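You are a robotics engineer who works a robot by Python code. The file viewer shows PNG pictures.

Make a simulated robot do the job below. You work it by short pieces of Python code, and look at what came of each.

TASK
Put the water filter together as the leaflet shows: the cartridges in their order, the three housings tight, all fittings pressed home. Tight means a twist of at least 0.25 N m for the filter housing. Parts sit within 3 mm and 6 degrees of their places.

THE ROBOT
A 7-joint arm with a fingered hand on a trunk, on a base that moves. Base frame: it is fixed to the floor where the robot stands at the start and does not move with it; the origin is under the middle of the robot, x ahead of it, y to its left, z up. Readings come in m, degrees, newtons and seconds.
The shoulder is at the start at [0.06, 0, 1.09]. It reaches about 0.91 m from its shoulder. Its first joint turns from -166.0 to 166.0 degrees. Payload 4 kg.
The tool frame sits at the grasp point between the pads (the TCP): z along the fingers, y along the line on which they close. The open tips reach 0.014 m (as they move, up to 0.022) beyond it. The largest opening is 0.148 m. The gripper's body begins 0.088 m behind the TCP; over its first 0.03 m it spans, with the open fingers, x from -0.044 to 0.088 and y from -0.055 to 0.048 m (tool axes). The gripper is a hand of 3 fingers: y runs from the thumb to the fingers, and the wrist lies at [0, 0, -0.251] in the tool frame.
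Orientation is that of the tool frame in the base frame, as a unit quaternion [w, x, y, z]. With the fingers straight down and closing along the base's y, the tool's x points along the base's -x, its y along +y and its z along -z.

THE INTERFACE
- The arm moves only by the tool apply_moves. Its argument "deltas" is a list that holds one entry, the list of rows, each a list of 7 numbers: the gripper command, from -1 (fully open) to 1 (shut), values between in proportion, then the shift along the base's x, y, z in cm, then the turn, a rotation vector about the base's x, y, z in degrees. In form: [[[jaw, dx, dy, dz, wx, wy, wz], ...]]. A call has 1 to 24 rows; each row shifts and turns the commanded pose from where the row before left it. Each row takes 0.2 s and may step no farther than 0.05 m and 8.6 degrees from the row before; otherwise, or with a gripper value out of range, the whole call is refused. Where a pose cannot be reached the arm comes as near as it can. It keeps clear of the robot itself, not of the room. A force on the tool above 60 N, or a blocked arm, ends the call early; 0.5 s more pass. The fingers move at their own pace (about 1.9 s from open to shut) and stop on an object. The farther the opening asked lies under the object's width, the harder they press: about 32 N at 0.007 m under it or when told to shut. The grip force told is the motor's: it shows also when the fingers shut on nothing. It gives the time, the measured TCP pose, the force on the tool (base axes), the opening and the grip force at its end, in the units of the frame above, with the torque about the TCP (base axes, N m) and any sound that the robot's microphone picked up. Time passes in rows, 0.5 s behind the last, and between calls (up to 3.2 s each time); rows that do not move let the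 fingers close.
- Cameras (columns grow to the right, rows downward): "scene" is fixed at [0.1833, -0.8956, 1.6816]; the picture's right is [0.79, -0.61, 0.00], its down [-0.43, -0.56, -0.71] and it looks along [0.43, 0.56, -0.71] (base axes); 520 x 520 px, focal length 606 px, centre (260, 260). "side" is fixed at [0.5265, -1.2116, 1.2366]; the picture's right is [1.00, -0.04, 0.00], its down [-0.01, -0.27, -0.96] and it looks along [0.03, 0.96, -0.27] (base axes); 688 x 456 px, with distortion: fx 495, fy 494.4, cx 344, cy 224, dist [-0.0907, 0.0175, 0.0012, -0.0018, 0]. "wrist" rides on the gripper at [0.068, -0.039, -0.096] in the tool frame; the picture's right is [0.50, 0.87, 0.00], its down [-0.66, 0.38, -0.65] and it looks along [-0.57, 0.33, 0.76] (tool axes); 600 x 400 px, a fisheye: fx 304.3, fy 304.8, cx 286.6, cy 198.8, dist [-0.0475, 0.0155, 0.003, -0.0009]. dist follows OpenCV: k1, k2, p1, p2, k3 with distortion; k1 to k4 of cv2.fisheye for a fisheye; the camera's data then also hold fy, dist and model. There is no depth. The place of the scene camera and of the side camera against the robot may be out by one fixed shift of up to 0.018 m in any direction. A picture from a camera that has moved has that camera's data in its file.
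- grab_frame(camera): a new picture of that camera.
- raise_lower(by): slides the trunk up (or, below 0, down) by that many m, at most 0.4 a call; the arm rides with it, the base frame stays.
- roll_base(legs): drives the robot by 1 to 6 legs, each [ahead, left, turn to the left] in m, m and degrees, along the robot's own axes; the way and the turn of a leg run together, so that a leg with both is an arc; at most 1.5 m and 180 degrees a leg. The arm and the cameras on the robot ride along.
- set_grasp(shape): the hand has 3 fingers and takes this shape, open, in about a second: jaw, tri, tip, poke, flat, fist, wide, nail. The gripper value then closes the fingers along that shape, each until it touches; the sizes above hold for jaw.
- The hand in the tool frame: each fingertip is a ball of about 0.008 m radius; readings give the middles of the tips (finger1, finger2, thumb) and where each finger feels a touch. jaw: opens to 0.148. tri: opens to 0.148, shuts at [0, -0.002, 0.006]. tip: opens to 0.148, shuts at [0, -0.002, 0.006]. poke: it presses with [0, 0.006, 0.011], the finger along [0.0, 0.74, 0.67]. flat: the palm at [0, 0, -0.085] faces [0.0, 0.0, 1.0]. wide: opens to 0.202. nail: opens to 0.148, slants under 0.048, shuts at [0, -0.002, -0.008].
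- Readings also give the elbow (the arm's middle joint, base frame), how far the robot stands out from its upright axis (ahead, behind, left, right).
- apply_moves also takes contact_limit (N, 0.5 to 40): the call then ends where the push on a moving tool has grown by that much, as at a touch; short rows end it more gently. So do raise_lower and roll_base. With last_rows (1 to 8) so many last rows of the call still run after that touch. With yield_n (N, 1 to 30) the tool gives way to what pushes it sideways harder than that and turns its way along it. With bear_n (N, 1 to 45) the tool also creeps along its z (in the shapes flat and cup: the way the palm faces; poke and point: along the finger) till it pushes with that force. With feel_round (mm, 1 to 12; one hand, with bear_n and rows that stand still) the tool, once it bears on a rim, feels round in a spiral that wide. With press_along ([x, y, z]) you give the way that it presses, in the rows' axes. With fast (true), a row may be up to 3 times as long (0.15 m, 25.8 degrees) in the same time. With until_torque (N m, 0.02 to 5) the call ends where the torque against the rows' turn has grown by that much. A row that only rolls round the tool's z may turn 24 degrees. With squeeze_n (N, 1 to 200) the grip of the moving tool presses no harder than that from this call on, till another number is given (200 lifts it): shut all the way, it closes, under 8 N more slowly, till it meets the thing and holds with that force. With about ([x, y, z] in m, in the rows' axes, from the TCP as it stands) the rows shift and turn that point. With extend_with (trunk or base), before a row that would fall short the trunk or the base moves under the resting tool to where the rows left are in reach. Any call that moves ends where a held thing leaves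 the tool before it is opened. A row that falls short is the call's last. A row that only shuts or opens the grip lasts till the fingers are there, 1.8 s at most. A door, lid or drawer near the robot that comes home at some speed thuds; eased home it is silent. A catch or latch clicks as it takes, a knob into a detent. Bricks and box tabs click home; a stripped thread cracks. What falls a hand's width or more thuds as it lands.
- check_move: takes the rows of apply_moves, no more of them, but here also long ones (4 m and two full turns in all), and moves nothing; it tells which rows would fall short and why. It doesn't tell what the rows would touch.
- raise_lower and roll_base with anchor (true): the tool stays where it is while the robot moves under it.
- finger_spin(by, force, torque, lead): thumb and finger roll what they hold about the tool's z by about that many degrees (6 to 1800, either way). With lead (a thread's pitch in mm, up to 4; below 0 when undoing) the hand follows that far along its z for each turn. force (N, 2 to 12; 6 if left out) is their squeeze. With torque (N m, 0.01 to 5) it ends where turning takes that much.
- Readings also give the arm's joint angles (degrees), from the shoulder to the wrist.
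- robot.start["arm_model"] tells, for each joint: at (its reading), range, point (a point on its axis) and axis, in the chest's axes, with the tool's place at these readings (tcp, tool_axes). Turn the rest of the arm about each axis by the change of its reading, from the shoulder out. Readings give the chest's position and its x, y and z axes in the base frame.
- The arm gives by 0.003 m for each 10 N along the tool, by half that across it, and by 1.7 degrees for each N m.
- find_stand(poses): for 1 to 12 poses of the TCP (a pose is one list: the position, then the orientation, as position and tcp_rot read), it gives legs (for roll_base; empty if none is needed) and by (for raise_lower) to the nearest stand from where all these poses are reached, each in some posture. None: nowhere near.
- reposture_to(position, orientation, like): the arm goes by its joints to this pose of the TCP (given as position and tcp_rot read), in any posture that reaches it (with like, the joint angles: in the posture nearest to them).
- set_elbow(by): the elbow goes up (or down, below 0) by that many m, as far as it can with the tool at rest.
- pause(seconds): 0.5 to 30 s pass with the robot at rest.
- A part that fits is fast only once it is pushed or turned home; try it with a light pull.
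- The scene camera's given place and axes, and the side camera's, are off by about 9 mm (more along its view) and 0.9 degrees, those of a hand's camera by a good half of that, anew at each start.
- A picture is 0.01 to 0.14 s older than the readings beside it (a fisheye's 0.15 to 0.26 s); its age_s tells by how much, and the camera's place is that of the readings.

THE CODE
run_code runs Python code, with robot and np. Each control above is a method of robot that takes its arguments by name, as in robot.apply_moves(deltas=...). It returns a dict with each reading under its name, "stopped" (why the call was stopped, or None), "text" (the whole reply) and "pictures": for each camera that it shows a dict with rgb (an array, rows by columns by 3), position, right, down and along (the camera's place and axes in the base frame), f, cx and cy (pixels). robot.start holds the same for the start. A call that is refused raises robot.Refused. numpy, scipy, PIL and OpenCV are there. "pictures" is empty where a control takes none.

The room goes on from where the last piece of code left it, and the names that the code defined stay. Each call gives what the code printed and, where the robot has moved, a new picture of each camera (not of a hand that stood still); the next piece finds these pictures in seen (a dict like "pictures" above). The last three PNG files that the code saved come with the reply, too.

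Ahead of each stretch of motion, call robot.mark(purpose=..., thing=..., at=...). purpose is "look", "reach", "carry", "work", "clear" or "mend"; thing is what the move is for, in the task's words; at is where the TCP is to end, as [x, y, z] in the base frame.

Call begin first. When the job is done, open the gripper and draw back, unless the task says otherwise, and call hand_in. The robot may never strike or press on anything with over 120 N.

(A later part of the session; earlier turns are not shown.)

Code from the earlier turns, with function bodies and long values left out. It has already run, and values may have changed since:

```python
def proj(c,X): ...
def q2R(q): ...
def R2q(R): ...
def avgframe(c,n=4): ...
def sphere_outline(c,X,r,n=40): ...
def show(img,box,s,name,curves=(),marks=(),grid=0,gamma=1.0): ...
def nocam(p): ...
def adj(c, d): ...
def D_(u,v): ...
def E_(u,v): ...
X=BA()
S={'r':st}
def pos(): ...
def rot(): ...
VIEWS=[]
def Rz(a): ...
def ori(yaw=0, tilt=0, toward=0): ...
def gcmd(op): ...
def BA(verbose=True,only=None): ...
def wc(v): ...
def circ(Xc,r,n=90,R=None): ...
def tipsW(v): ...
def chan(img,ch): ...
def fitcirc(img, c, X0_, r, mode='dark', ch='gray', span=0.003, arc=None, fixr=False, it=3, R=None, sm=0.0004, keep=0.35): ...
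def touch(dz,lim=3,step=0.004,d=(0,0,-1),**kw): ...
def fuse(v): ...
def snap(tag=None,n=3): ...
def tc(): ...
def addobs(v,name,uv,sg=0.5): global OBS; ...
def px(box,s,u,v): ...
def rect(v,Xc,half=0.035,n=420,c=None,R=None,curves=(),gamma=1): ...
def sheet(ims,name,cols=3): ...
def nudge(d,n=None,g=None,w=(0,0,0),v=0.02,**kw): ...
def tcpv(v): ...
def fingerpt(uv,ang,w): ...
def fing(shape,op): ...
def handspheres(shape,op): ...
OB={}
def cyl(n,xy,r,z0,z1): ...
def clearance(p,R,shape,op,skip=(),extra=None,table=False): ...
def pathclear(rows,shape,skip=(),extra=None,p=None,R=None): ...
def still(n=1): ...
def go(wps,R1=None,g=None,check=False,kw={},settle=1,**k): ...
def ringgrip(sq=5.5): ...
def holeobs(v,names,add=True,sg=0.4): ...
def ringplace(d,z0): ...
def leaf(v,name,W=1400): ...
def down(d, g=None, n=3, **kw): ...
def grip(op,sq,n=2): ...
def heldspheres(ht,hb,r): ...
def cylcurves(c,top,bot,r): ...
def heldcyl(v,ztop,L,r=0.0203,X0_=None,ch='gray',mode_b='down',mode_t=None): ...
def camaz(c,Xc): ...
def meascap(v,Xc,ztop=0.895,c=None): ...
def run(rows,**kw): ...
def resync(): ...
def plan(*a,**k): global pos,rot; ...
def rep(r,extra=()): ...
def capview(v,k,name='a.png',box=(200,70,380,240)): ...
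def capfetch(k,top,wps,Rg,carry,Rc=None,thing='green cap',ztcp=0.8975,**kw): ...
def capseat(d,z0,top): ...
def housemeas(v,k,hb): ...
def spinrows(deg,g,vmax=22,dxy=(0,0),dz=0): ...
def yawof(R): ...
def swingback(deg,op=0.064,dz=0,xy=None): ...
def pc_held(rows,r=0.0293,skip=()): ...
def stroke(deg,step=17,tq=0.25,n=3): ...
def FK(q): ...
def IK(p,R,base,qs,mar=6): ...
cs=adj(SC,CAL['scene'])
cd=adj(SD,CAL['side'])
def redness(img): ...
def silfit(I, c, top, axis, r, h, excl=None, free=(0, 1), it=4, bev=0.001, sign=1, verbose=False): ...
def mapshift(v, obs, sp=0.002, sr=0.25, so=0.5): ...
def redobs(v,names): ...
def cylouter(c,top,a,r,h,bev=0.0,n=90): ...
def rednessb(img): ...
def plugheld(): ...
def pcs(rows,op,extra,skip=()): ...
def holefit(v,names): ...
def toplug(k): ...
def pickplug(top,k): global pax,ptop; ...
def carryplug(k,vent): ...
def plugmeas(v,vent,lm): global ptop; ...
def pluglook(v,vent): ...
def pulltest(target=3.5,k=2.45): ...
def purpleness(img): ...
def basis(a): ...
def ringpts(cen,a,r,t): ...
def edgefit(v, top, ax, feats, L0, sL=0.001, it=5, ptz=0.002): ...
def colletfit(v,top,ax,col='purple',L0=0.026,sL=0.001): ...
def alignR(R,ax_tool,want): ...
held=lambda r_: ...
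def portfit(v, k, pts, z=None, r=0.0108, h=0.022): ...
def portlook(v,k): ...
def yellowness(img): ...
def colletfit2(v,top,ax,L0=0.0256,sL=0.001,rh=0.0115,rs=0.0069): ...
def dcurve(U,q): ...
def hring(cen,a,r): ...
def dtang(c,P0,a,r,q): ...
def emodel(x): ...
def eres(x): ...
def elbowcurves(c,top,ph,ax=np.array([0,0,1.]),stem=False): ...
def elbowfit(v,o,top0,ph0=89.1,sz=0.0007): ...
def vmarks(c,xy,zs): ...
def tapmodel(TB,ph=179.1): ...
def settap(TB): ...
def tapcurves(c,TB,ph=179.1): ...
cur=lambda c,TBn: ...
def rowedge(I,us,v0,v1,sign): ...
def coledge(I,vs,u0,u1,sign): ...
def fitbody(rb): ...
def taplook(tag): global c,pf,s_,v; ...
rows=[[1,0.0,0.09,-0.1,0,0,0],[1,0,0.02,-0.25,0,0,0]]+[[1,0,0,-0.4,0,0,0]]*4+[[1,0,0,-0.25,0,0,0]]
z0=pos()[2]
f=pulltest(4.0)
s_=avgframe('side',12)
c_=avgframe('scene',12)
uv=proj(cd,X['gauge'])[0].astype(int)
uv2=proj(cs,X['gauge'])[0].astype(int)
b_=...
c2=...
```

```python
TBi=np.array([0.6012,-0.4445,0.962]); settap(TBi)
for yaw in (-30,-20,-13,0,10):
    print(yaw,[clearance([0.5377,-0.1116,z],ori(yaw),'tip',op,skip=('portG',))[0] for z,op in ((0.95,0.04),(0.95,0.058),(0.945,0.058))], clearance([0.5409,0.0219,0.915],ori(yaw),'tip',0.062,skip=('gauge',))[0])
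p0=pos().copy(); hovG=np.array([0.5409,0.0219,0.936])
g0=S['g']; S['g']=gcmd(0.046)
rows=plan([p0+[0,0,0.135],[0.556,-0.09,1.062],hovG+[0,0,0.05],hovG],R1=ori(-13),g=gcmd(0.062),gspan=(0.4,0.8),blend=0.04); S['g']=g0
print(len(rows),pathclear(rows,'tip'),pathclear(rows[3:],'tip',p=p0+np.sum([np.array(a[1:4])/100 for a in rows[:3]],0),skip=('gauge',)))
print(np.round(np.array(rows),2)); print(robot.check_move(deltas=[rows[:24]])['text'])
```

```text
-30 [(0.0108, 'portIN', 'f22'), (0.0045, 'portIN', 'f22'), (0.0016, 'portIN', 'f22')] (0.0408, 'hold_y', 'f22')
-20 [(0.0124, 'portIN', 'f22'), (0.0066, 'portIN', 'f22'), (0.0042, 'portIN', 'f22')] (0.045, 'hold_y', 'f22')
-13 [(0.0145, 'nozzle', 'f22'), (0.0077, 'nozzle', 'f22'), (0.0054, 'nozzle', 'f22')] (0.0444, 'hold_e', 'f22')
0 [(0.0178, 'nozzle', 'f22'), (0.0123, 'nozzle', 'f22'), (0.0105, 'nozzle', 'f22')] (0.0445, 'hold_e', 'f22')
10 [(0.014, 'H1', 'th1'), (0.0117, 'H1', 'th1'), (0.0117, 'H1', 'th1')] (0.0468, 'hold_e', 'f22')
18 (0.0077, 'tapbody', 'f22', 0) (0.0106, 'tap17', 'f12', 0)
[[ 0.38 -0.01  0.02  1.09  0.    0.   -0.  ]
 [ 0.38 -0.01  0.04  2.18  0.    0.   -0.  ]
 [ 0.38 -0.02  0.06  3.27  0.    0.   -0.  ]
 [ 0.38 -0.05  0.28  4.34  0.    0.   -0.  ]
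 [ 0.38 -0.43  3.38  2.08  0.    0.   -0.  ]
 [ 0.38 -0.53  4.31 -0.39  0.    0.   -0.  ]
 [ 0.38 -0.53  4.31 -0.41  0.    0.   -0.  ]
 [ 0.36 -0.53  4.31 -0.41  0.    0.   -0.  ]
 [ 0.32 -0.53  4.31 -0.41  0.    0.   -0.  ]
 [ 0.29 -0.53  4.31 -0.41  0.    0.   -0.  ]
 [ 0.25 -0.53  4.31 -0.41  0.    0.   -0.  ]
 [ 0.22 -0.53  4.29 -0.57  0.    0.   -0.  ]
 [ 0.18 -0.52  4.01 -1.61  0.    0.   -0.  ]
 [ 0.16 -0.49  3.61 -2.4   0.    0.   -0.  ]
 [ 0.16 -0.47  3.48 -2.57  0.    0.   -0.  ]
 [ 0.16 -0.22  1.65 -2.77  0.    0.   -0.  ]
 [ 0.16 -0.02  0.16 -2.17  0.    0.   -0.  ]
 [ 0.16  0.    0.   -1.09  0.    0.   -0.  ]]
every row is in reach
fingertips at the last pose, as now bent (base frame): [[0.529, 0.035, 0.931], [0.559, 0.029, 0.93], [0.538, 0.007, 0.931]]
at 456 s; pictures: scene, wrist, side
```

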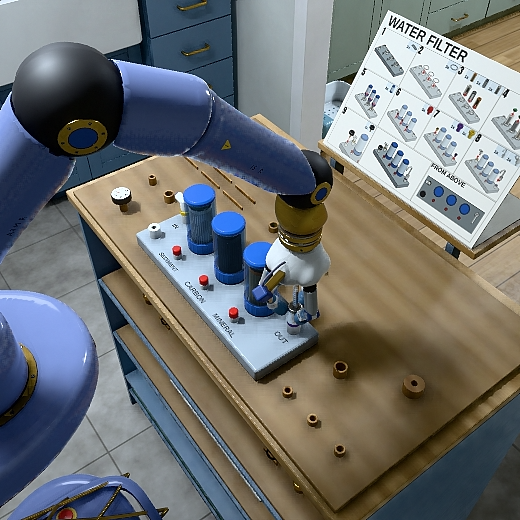

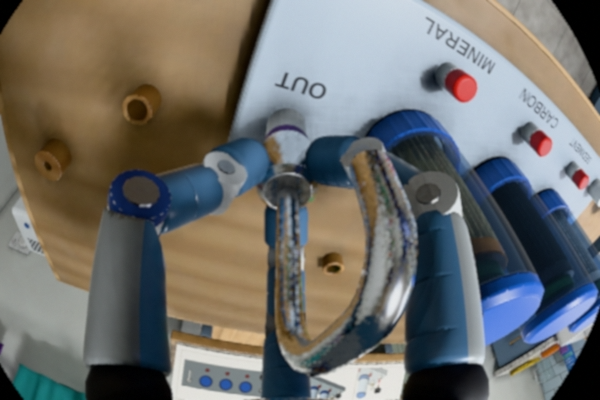

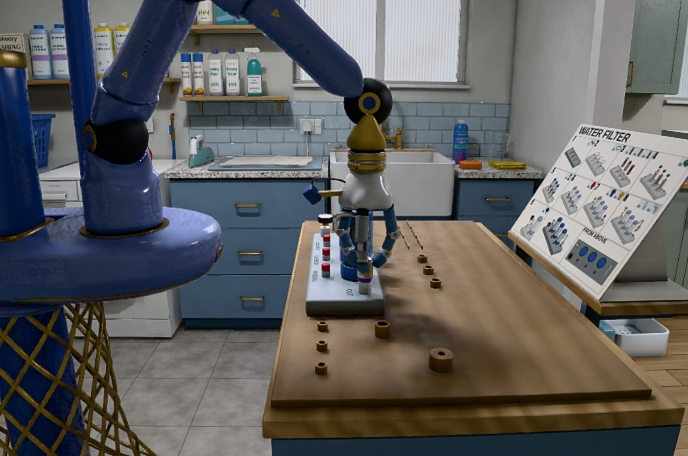

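```python
robot.mark(purpose='clear',thing='tap',at=[0.601,-0.4445,1.07])
r=run([[1,0,0,-0.25,0,0,0],[gcmd(0.046),0,0,0,0,0,0]])
if 'touch' not in r['text'] and r['opening']>0.04:
    resync()
    Rg=ori(4); p0=pos().copy()
    rows=plan([p0+[0,0,0.137],[0.556,-0.09,1.062],hovG+[0,0,0.05],hovG],R1=Rg,g=gcmd(0.060),gspan=(0.4,0.8),rspan=(0.25,0.8),blend=0.04)
    pc_=pathclear(rows,'tip',skip=('gauge',)); print(pc_)
    if pc_[0]>0.005:
        robot.mark(purpose='reach',thing='pressure gauge',at=[0.5409,0.0219,0.916])
        r=run(rows+still(1))
        v=snap('gauge hover'); c=wc(v)
        show(v['rgb'],(200,70,380,230),6,'a.png',[proj(c,circ(X['gauge'],0.019))],grid=10)
```

```text
t=457.1 p=[0.6019, -0.4456, 0.9608] q=[0.0, 0.113, 0.994, 0.0] F=[0.6, -0.4, 0.6] M=[0.01, 0.05, 0.01] op=0.0464 gf=0.0 j=[37.7, 35.1, 25.8, 102.4, -19.9, 47.1, -79.2]
(0.0073, 'tap16', 'f12', 3)
t=462.2 p=[0.5402, 0.0222, 0.9344] q=[-0.001, -0.033, 0.999, 0.0] F=[-0.9, 0.2, 0.6] M=[0.0, -0.01, 0.03] op=0.0437 gf=0.0 j=[-16.7, 44.7, 33.6, 94.6, -30.2, 50.1, -31.4]
view 134 gauge hover tcp fused [0.5397 0.0225 0.9345]
at 462 s; pictures: scene, wrist, side, a.png
```

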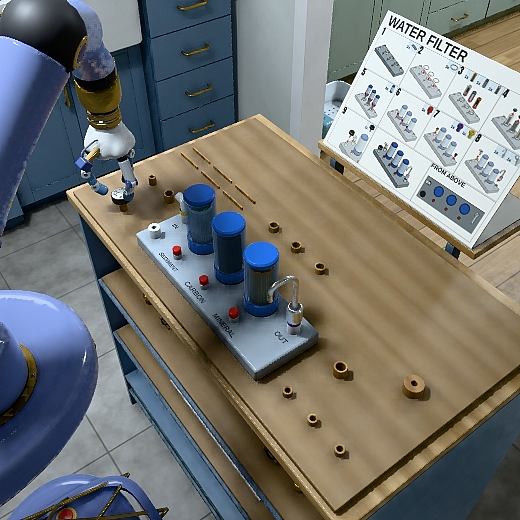

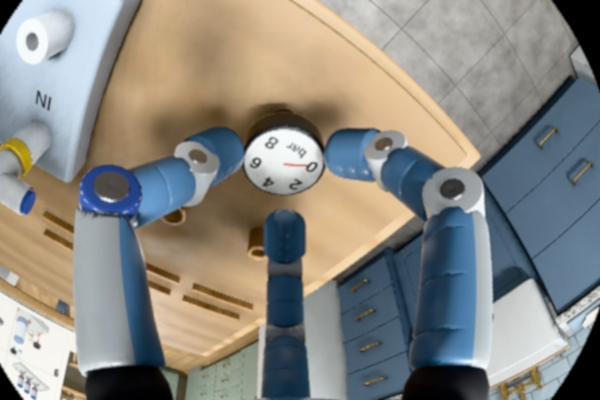

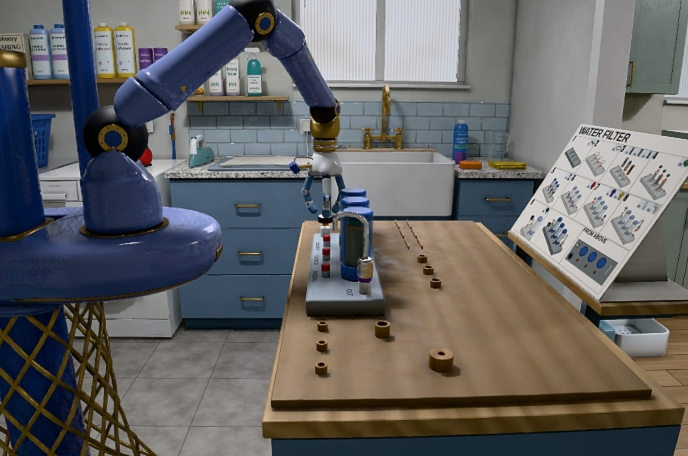

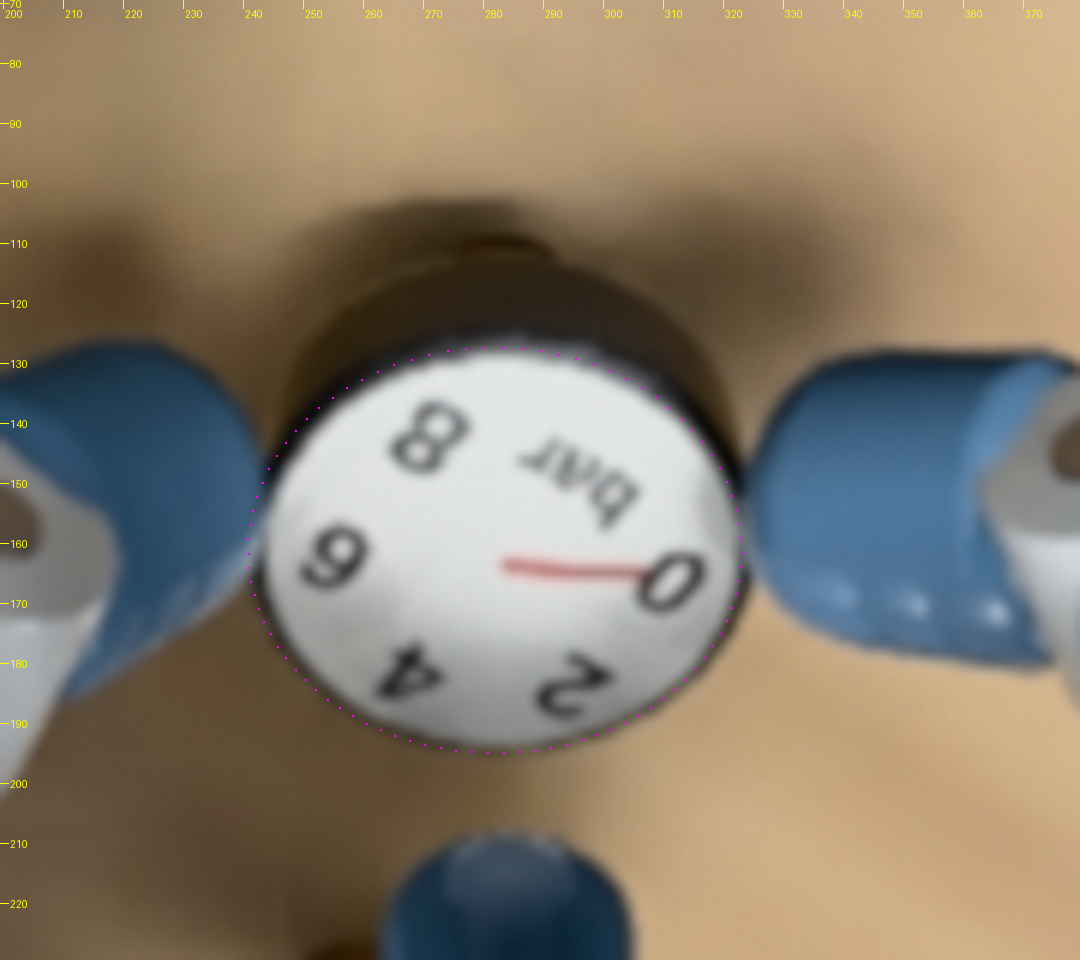

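```python
print(r['text']); print(S['g'],gcmd(0.06))
pf,Rf=tcpv(v)
f1=fitcirc(v['rgb'],c,X['gauge'],0.0182,'down',span=0.002); print(f1[:3], np.round((f1[0]-pf)*1000,1))
az=camaz(c,X['gauge']); print(az)
for h in (0.011,0.013,0.015): print(h,proj(c,X['gauge']+[0.0195*np.cos(np.radians(az)),0.0195*np.sin(np.radians(az)),-h]))
w=avgframe('wrist',2); show(w['rgb'],(200,70,380,230),4,'a.png',grid=10)
```

```text
time: 462.2
position: [0.5402, 0.0222, 0.9344]
tcp_rot: [-0.001, -0.033, 0.999, 0.0]
wrist_force: [-0.9, 0.2, 0.6]
ft_torque: [0.0, -0.01, 0.03]
opening: 0.0437
grasp_force: 0.0
shape: tip
fingertips: [[0.026, 0.0147, 0.0063], [-0.0261, 0.0149, 0.0053], [-0.0002, -0.0298, 0.0054]]
joint angles: [-16.7, 44.7, 33.6, 94.6, -30.2, 50.1, -31.4]
elbow: [0.4029, -0.2082, 1.3665]
joints allow a turn about the tool's z of: [270.0, -160.0]
trunk travel left (down, up): [-0.585, 0.005]
robot x, y, heading: [0.0953, -0.3006, 0.1]
stands out: [0.503, 0.34, 0.379, 0.286]
chest position: [0.099, -0.302, 1.1511]
chest axes: [[1.0, 0.0003, -0.0001], [-0.0003, 1.0, -0.0002], [0.0001, 0.0002, 1.0]]
0.3783783783783784 0.18918918918918914
(array([0.5404, 0.0222, 0.9169]), np.float64(0.01819454339783215), np.float64(0.09492007274031558)) [  0.7  -0.2 -17.6]
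-146.59173455787882
0.011 [[282.3872 115.3421]]
0.013 [[282.4045 113.4954]]
0.015 [[282.4216 111.6959]]
at 462 s; pictures: a.png
```

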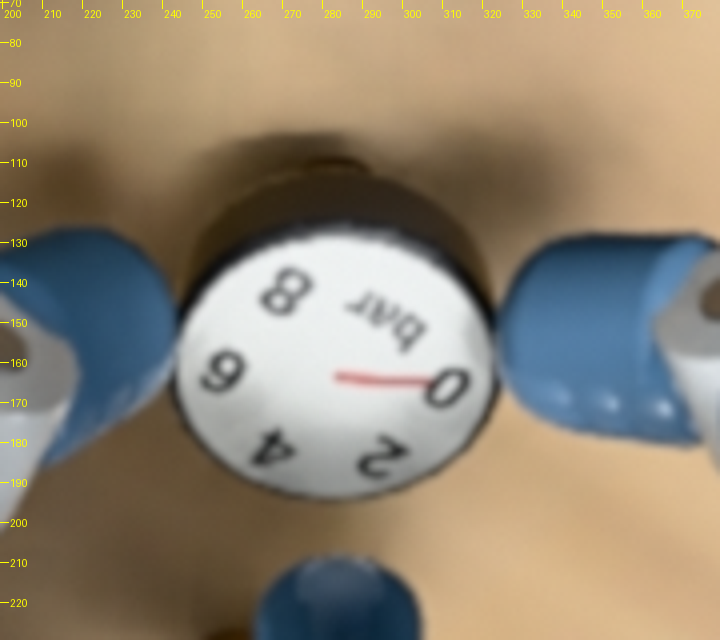

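```python
g=gcmd(0.054)
rows=[[g,0.05,-0.02,-0.35,0,0,0],[g,0.02,0,-0.7,0,0,0],[g,0,0,-0.55,0,0,0],[g,0,0,-0.27,0,0,0],[g,0,0,0,0,0,0]]
r=run(rows)
v=snap('gauge around'); c=wc(v); pf,Rf=tcpv(v)
f1=fitcirc(v['rgb'],c,X['gauge'],0.0182,'down',span=0.002); print(f1[:3], np.round((f1[0]-pf)*1000,1))
f2=fitcirc(v['rgb'],c,f1[0],0.0182,'down',span=0.0012,fixr=True)
show(v['rgb'],(200,90,380,250),5,'a.png',[proj(c,circ(f1[0],f1[1]))],grid=10)
```

```text
t=463.6 p=[0.5397, 0.0234, 0.9161] q=[-0.001, -0.033, 0.999, 0.0] F=[0.1, -0.1, 0.1] M=[-0.01, -0.05, 0.01] op=0.0533 gf=0.1 j=[-17.4, 46.5, 32.4, 94.8, -31.3, 48.0, -30.7]
view 135 gauge around tcp fused [0.5396 0.0228 0.9158]
(array([0.5398, 0.0229, 0.9169]), np.float64(0.018228316844608343), np.float64(0.09530043811012065)) [0.2 0.2 1.2]
at 464 s; pictures: scene, wrist, side, a.png
```

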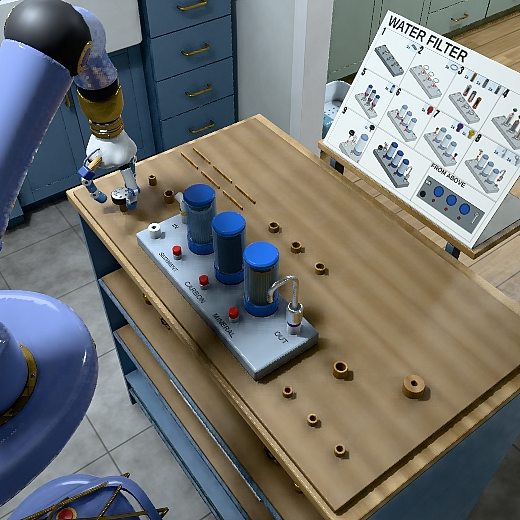

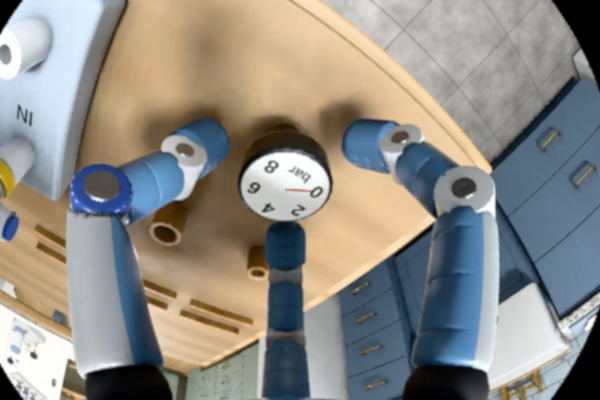

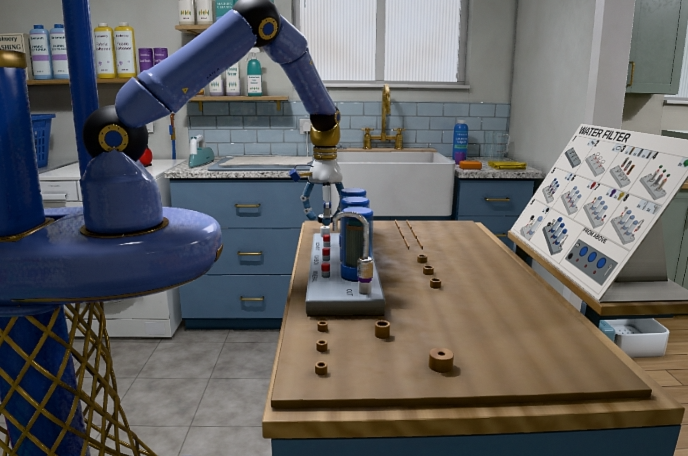

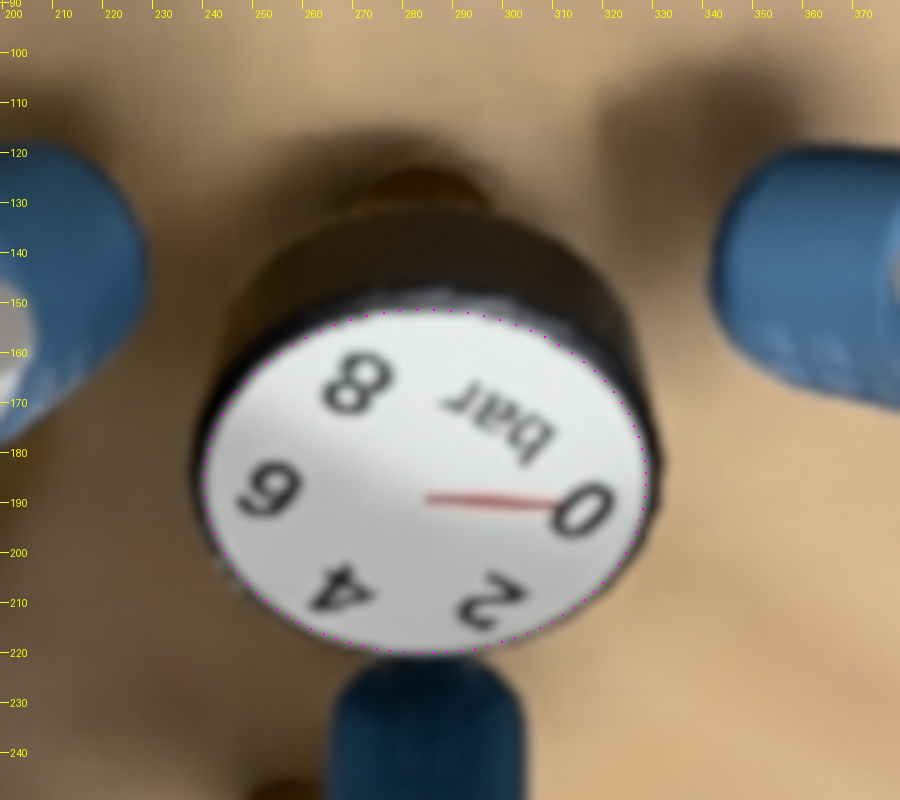

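```python
r=run([[1,0,0,0,0,0,0]],squeeze_n=16)
v=snap('gauge gripped'); c=wc(v); pf,Rf=tcpv(v)
def dialfit(v,top0):
    c=wc(v); I=v['rgb'].astype(float).mean(2)
    tp,a,L,U=edgefit(v,np.array(top0),np.array([0,0,1.]),[(0,0.0182,(-180,175),I,-1),('L',0.0195,(-45,45),I,1)],0.0135,sL=0.0005)
    pf,Rf=tcpv(v); print('rel tcp',np.round((tp-pf)*1000,1)); return tp,a,L,U
tp,a,L,U=dialfit(v,pf+[0,0,0.0012])
tp0,a0,L0,U0=dialfit(VIEWS[135],tcpv(VIEWS[135])[0]+[0,0,0.0012])
show(v['rgb'],(200,90,380,250),5,'a.png',U,grid=10,gamma=0.7)
```

```text
t=465.1 p=[0.5398, 0.0234, 0.916] q=[-0.001, -0.033, 0.999, 0.0] F=[0.0, -0.2, -0.7] M=[-0.02, 0.0, 0.02] op=0.0352 gf=16.0 j=[-17.4, 46.5, 32.4, 94.8, -31.3, 48.0, -30.7]
   >> mean force: [-0.09, -0.1, 0.16]
   >> touch: [[0.0175, 0.0092, 0.0041], [-0.017, 0.0101, 0.0043], [0.0011, -0.0196, 0.0055]]
view 136 gauge gripped tcp fused [0.5397 0.0228 0.9157]
top [0.5397 0.0227 0.9182] axis [-0.0075  0.0004  1.    ] tilt [-0.  -0.4] L 0.0135 res 0.2
rel tcp [ 0.  -0.1  2.5]
top [0.5395 0.0228 0.9172] axis [0.0002 0.0107 0.9999] tilt [-0.6  0. ] L 0.0134 res 0.2
rel tcp [-0.1  0.   1.5]
at 465 s; pictures: scene, wrist, side, a.png
```

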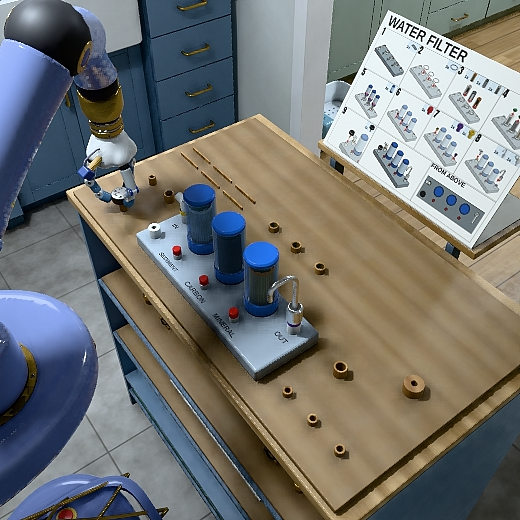

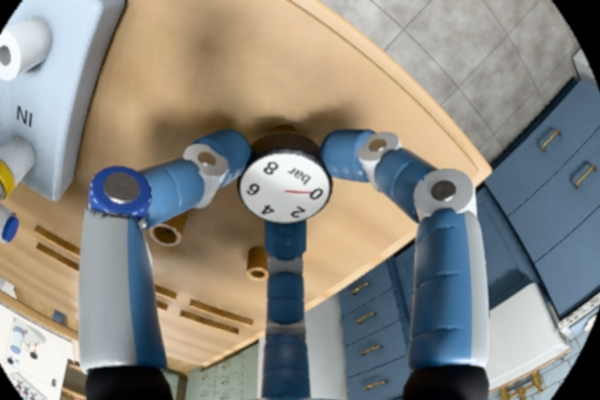

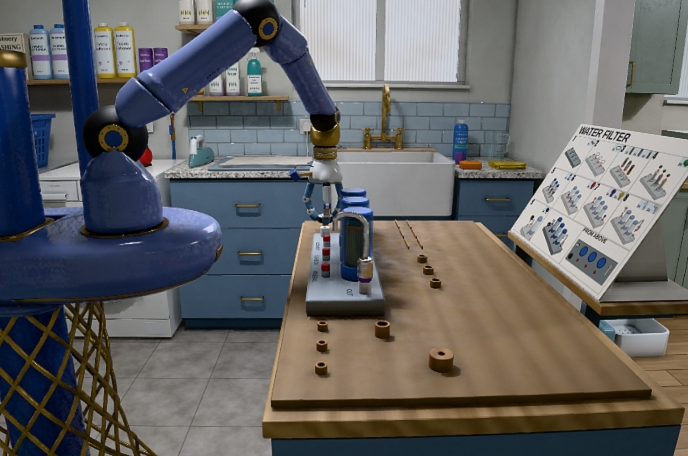

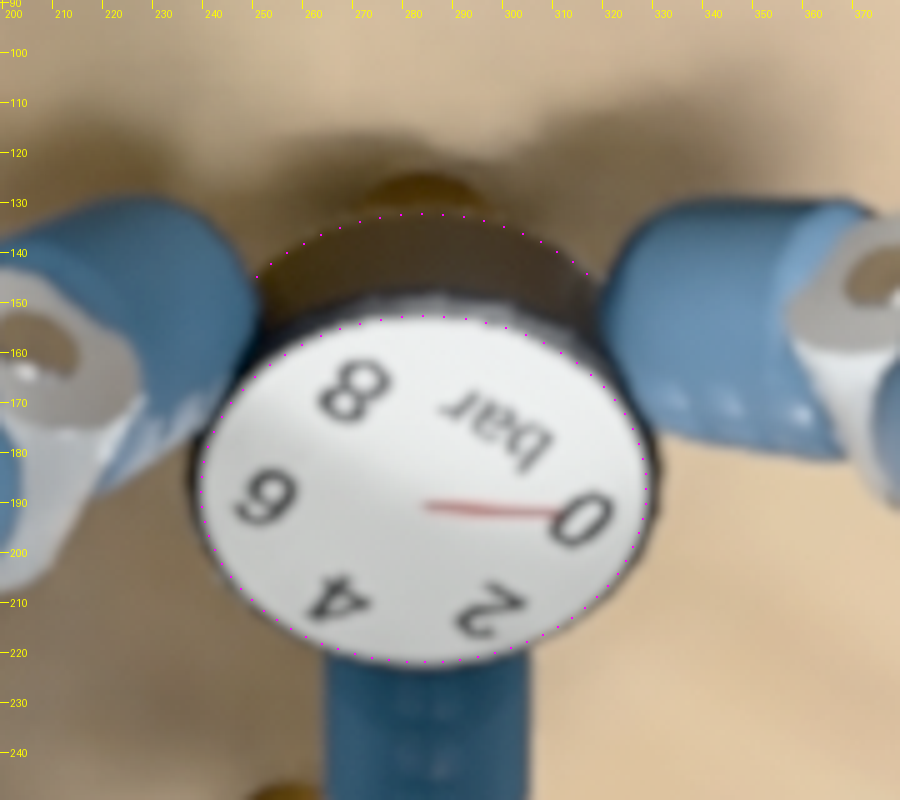

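```python
OB.pop('gauge',None)
p0=pos().copy(); hov=np.array([0.5377,-0.1116,0.979])
rows=plan([p0+[0,0,0.072],hov+[0,0,0.005],hov],R1=Rg,blend=0.04)
ex=(np.array([[0,0,0.004],[0,0,0.02],[0,0,0.039]]),np.array([0.0195,0.008,0.004]))
pc_=pathclear([[gcmd(0.037)]+a[1:] for a in rows],'tip',extra=ex); print(len(rows),pc_)
def gaugelook(tag):
    global v,s_,c_,c,pf
    v=snap(tag); s_=avgframe('side',10); c_=avgframe('scene',8); c=wc(v); pf,Rf=tcpv(v)
    uv=proj(cd,X['portG']+[0,0,0.015])[0].astype(int); uv2=proj(cs,X['portG']+[0,0,0.015])[0].astype(int)
    a_=show(v['rgb'],(245,85,325,205),7.5,None,grid=10,gamma=0.8)
    b_=show(s_['rgb'],(uv[0]-14,uv[1]-22,uv[0]+14,uv[1]+20),21,None,gamma=0.7,grid=10)
    c2=show(c_['rgb'],(uv2[0]-20,uv2[1]-30,uv2[0]+20,uv2[1]+30),15,None,gamma=0.7,grid=10)
    sheet([a_,b_,c2],'a.png',3)
if pc_[0]>0.006:
    robot.mark(purpose='carry',thing='pressure gauge to its port',at=[0.5377,-0.1116,0.949])
    r=run(rows+still(1)); gaugelook('gauge over G')
    tp,a,L,U=dialfit(v,pf+[0,0,0.0025])
    o=holefit(v,['portG']); print(np.round((o['portG']-pf)*1000,1))
```

```text
8 (0.0119, 'portG', 'held', 7)
t=467.3 p=[0.5387, -0.1117, 0.9789] q=[-0.001, -0.033, 0.999, 0.001] F=[0.4, 0.2, -0.6] M=[0.0, 0.01, 0.0] op=0.0352 gf=15.8 j=[4.5, 29.9, 38.3, 111.6, -24.8, 46.8, -46.5]
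   >> touch: [[0.0166, 0.0093, 0.0049], [-0.017, 0.0097, 0.0049], [0.0012, -0.019, 0.0048]]
view 137 gauge over G tcp fused [ 0.5381 -0.1122  0.9794]
top [ 0.5381 -0.1123  0.9819] axis [ 0.0037 -0.0195  0.9998] tilt [1.1 0.2] L 0.014 res 0.19
rel tcp [-0.  -0.1  2.5]
portG [-0.2 -1.7  0. ] 0.1
[ -0.7  -1.  -55.7]
at 467 s; pictures: scene, wrist, side, a.png
```

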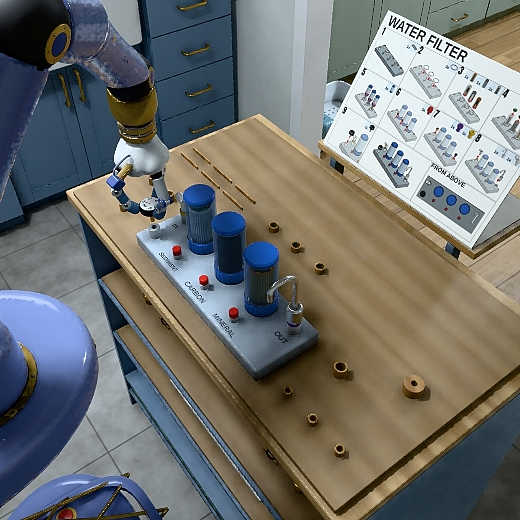

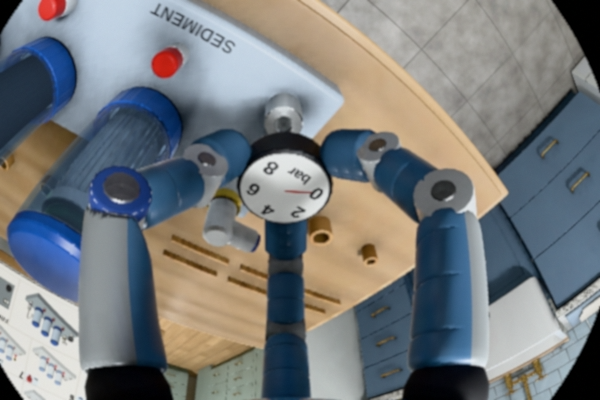

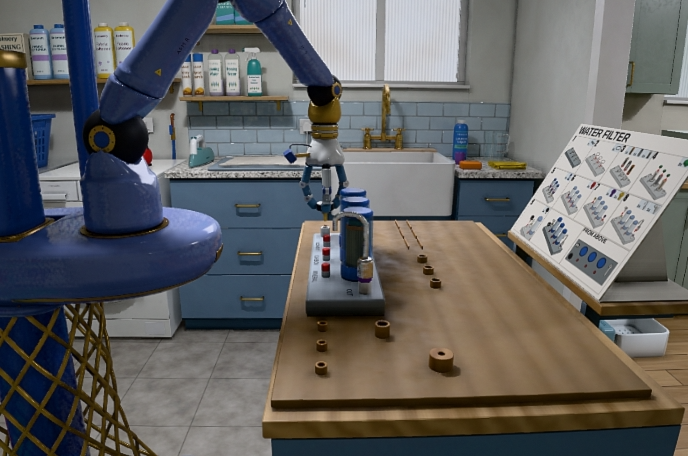

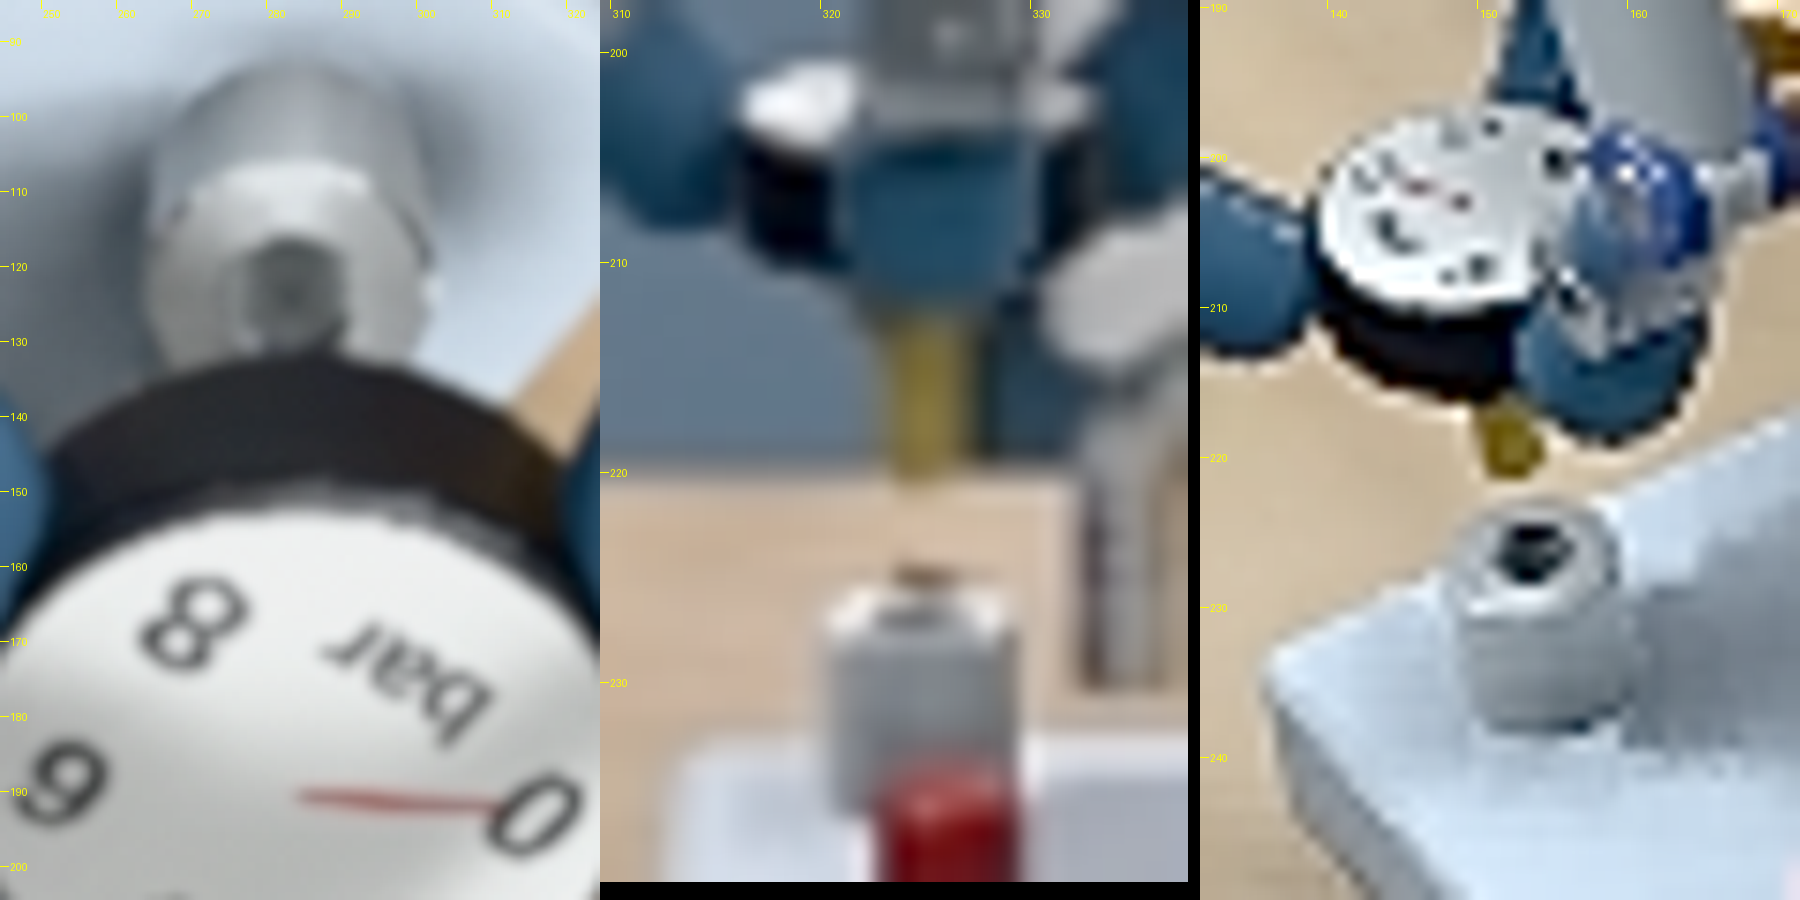

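```python
Y=yellowness(s_['rgb']); Lm=s_['rgb'].astype(float).mean(2)
a1=coledge(Y,[214,215,216,217,218],320,326,1)[:,0]; a2=coledge(Y,[214,215,216,217,218],325,331,-1)[:,0]; print('stem',a1,a2,(a1+a2).mean()/2)
b1=coledge(Lm,[229,230,231],317,324,-1)[:,0]; b2=coledge(Lm,[229,230,231],326,333,1)[:,0]; print('port',b1,b2,(b1+b2).mean()/2)
PG=X['portG']
print(proj(cd,[PG+[0,0,0.024],PG+[0,0,-0.008],PG+[0.001,0,-0.008],PG+[0,-0.004,0.0135],PG]))
Yc=yellowness(c_['rgb']); Lc=c_['rgb'].astype(float).mean(2)
def cen(W,box):
    x0,y0,x1,y1=box; w=W[y0:y1,x0:x1]; yy,xx=np.mgrid[y0:y1,x0:x1]; return (w*xx).sum()/w.sum(),(w*yy).sum()/w.sum()
hc=cen(np.clip(150-Lc,0,None),(150,223,158,230)); print('hole',hc,proj(cs,PG))
off=np.array(hc)-proj(cs,PG)[0]
cur=[proj(cs,circ(PG,0.0042))+off,cylouter(cs,PG+[0,0,0.03],[0,0,1],0.0038,0.03-0.0135)+off,proj(cs,circ(PG+[0,0,0.0582],0.0182))+off]
show(c_['rgb'],(135,192,170,240),22,'a.png',cur,grid=5)
```

```text
stem [323.1 323.2 323.2 323.2 323.2] [327.6 327.6 327.6 327.5 327.5] 325.3700000000007
port [320.5 320.5 320.5] [329.5 329.4 329.4] 324.96666666666744
[[324.0865 216.5539]
 [324.18   230.0175]
 [324.6152 230.0132]
 [324.1342 221.4442]
 [324.1566 226.6701]]
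hole (np.float64(153.68861556922155), np.float64(226.2680365981701)) [[153.0264 226.8149]]
at 467 s; pictures: a.png
```

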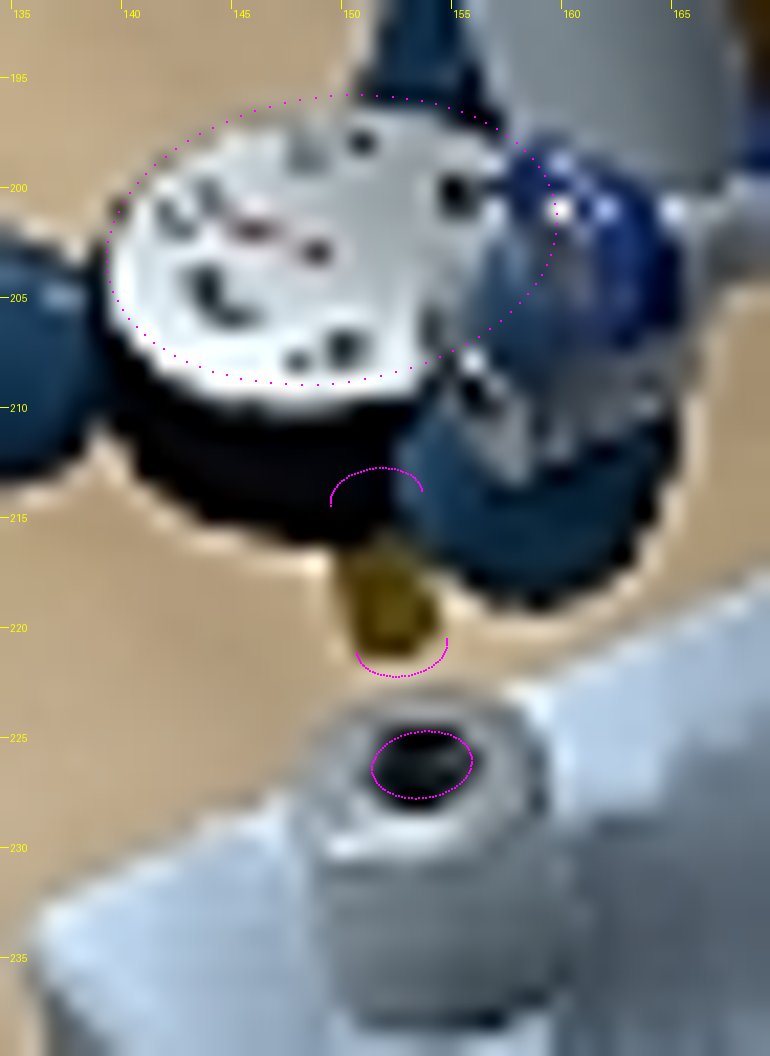

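```python
r=run(down([-0.0008,-0.0016,-0.0112],n=3)+still(1)); gaugelook('gauge low')
tp,a,L,U=dialfit(v,pf+[0,0,0.0025])
Y=yellowness(s_['rgb']); Lm=s_['rgb'].astype(float).mean(2)
a1=coledge(Y,[218,219,220,221,222],320,326,1)[:,0]; a2=coledge(Y,[218,219,220,221,222],325,331,-1)[:,0]; print('stem',a1,a2,(a1+a2).mean()/2)
b1=coledge(Lm,[229,230,231],317,324,-1)[:,0]; b2=coledge(Lm,[229,230,231],326,333,1)[:,0]; print('port',b1,b2,(b1+b2).mean()/2)
az=camaz(c,PG)
fh=fitcirc(v['rgb'],c,PG+[0,-0.0015,0],0.0042,'up',span=0.002,arc=[(az-80,az+80)],fixr=True); print(fh[:3],np.round((fh[0]-pf)*1000,1))
fo=fitcirc(v['rgb'],c,PG+[0,-0.0015,0],0.0100,'down',span=0.002,arc=[(az-70,az+70)]); print(fo[:3],np.round((fo[0]-pf)*1000,1))
show(v['rgb'],(250,90,320,150),14,'b.png',[proj(c,circ(fh[0],0.0042)),cylouter(c,fh[0],[0,0,1],0.0108,0.0233)],grid=10)
```

```text
t=468.7 p=[0.5365, -0.1146, 0.9682] q=[-0.001, -0.037, 0.999, 0.0] F=[0.4, 0.6, -0.7] M=[-0.01, 0.0, 0.0] op=0.0352 gf=15.8 j=[3.8, 30.9, 37.3, 112.3, -26.0, 45.3, -45.9]
   >> touch: [[0.0168, 0.0094, 0.0054], [-0.0171, 0.009, 0.0052], [0.0007, -0.0197, 0.0056]]
view 138 gauge low tcp fused [ 0.5375 -0.1145  0.9682]
top [ 0.5375 -0.1146  0.9706] axis [-0.0001 -0.0132  0.9999] tilt [ 0.8 -0. ] L 0.0139 res 0.2
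rel tcp [ 0.  -0.1  2.4]
stem [322.  322.7 323.4 323.5 323.4] [327.3 326.4 326.2 326.2 326.2] 324.7300000000005
port [320.1 320.1 320.2] [329.5 329.4 329.4] 324.7833333333341
(array([ 0.5382, -0.1119,  0.9237]), 0.0042, np.float64(0.08456649287370442)) [  0.8   2.5 -44.5]
(array([ 0.538 , -0.1147,  0.9237]), np.float64(0.010602848065880757), np.float64(0.36096064909252845)) [  0.5  -0.3 -44.5]
at 469 s; pictures: scene, wrist, side, a.png, b.png
```

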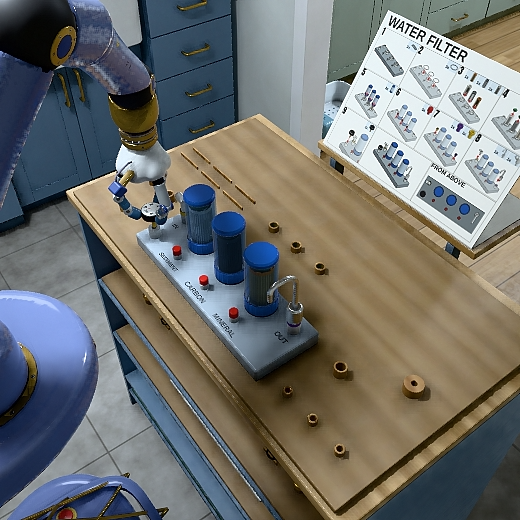

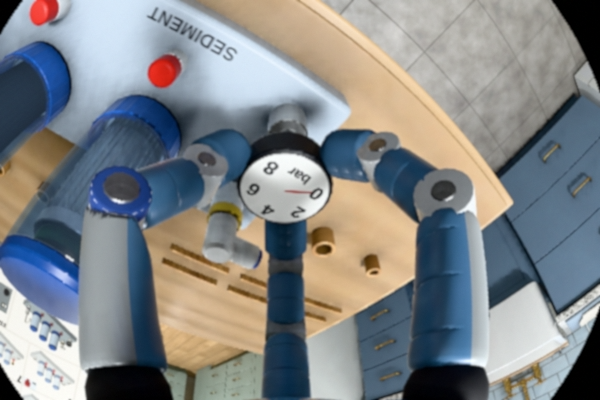

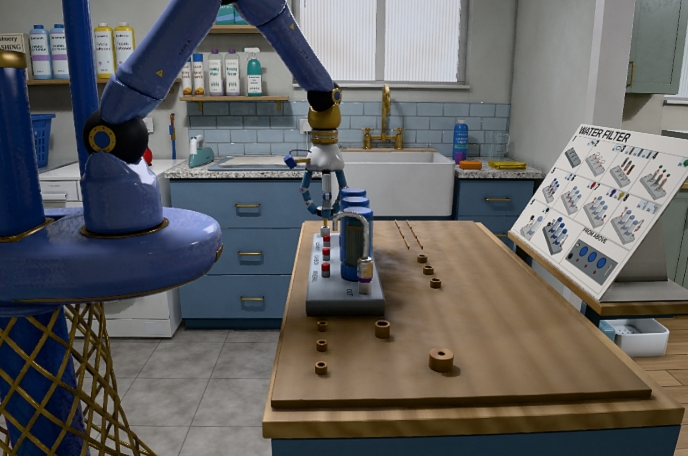

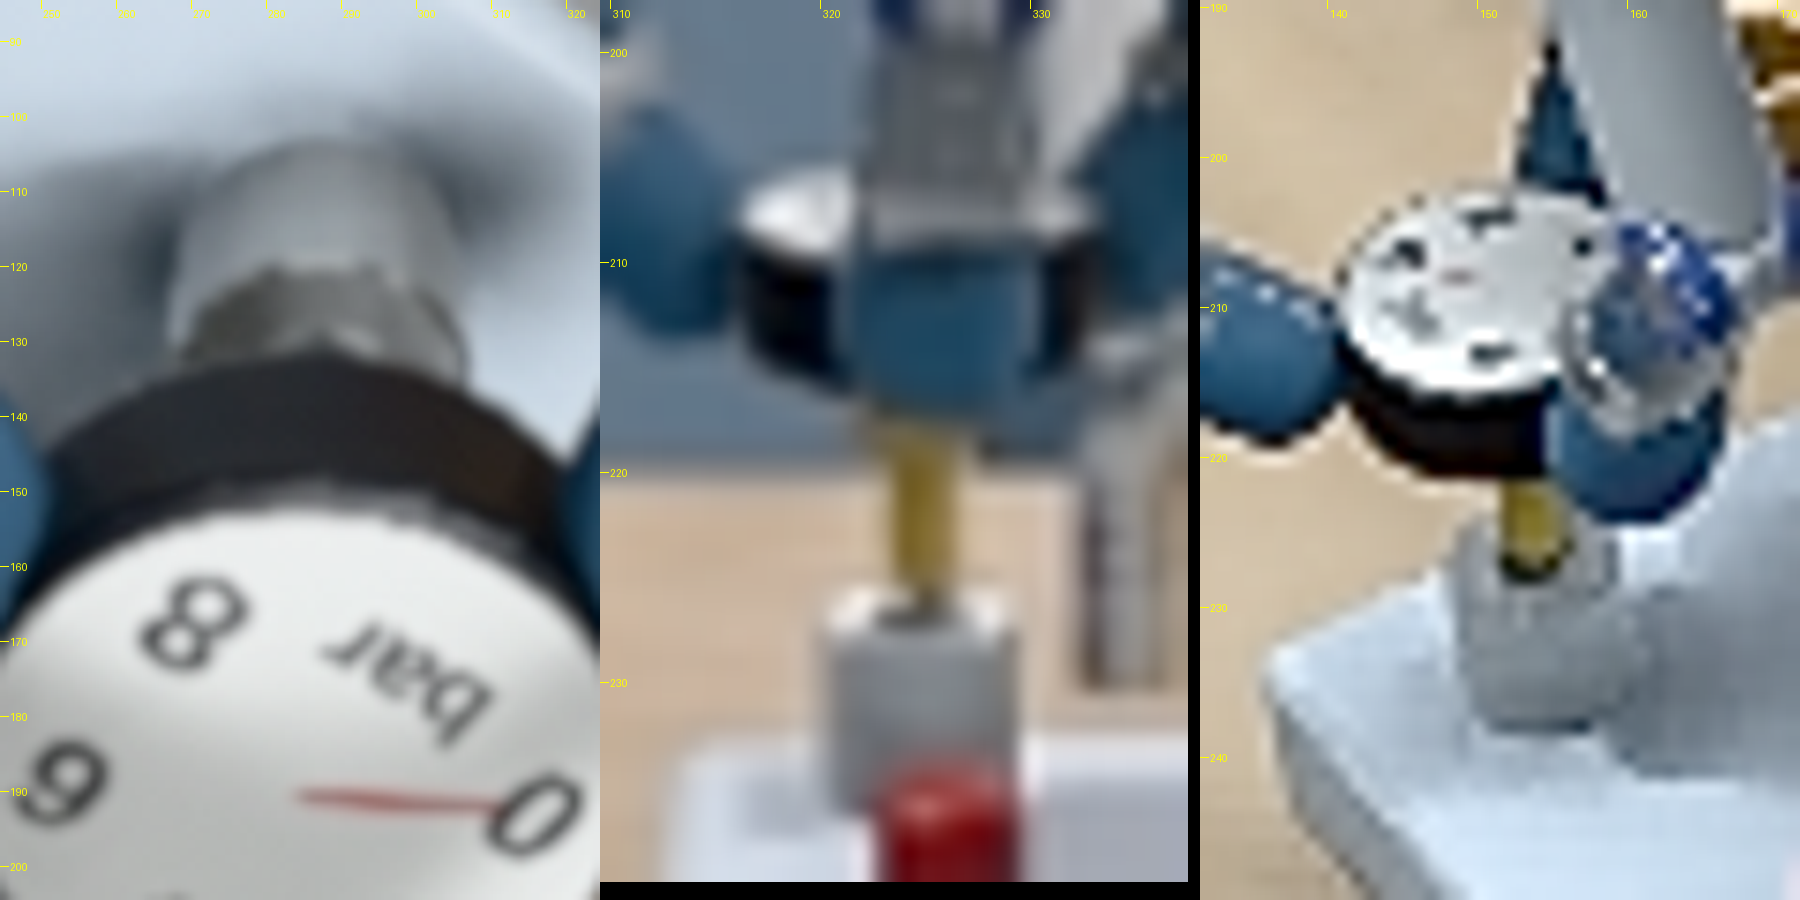

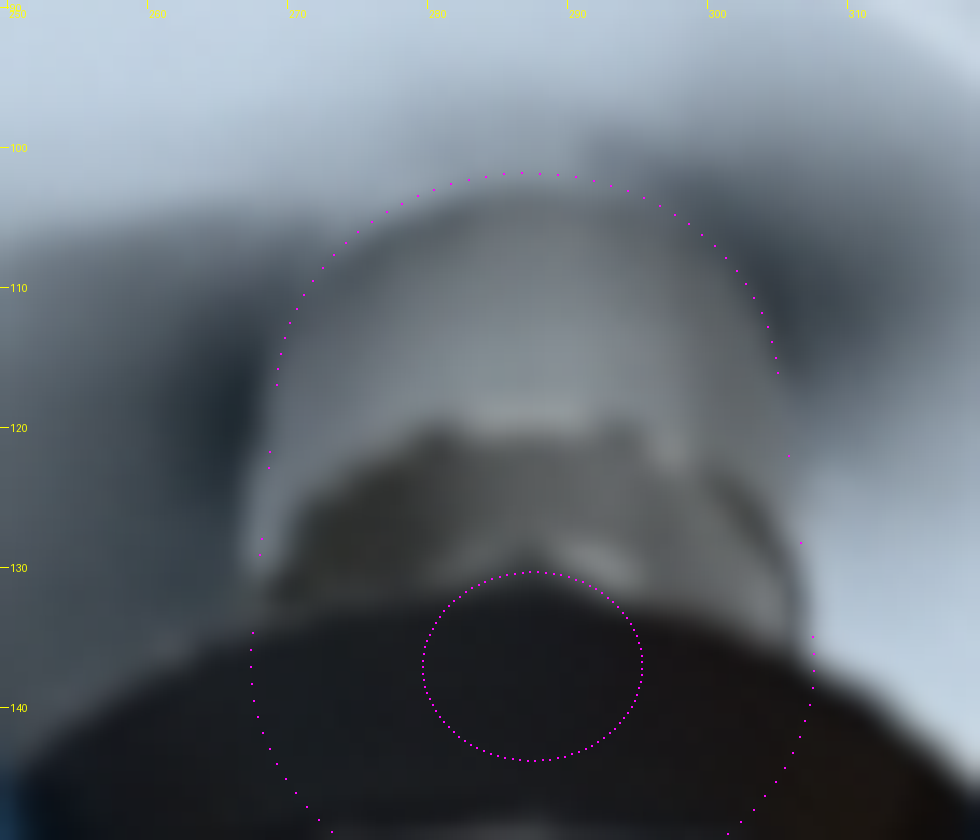

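```python
robot.mark(purpose='work',thing='press the gauge home into its port',at=[0.5376,-0.113,0.9475])
rows=[[1,0.01,0.13,-0.08,0,0,0],[1,0,0.03,-0.2,0,0,0]]+[[1,0,0,-0.4,0,0,0]]*4+[[1,0,0,-0.3,0,0,0],[1,0,0,-0.2,0,0,0]]
r=run(rows+still(2),contact_limit=6)
gaugelook('gauge in'); tp,a,L,U=dialfit(v,pf+[0,0,0.0025])
```

```text
t=471.1 p=[0.5391, -0.1136, 0.9471] q=[-0.001, -0.037, 0.999, -0.001] F=[0.1, 0.0, 1.4] M=[0.01, 0.0, 0.05] op=0.0358 gf=15.8 j=[1.9, 33.4, 35.3, 112.7, -28.3, 42.6, -43.9]
   >> touch: [[0.0171, 0.0093, 0.0051], [-0.0164, 0.0097, 0.0047], [0.0004, -0.0202, 0.0048]]
   >> heard: snap
   >> stopped in row 9: the force on the tool changed by as much as was asked; the commanded pose now lies on the row's line, as far along as the tool got
view 139 gauge in tcp fused [ 0.539  -0.1129  0.9469]
top [ 0.5391 -0.113   0.9496] axis [ 0.0006 -0.0027  1.    ] tilt [0.2 0. ] L 0.0139 res 0.19
rel tcp [ 0.1 -0.1  2.8]
at 471 s; pictures: scene, wrist, side, a.png
```

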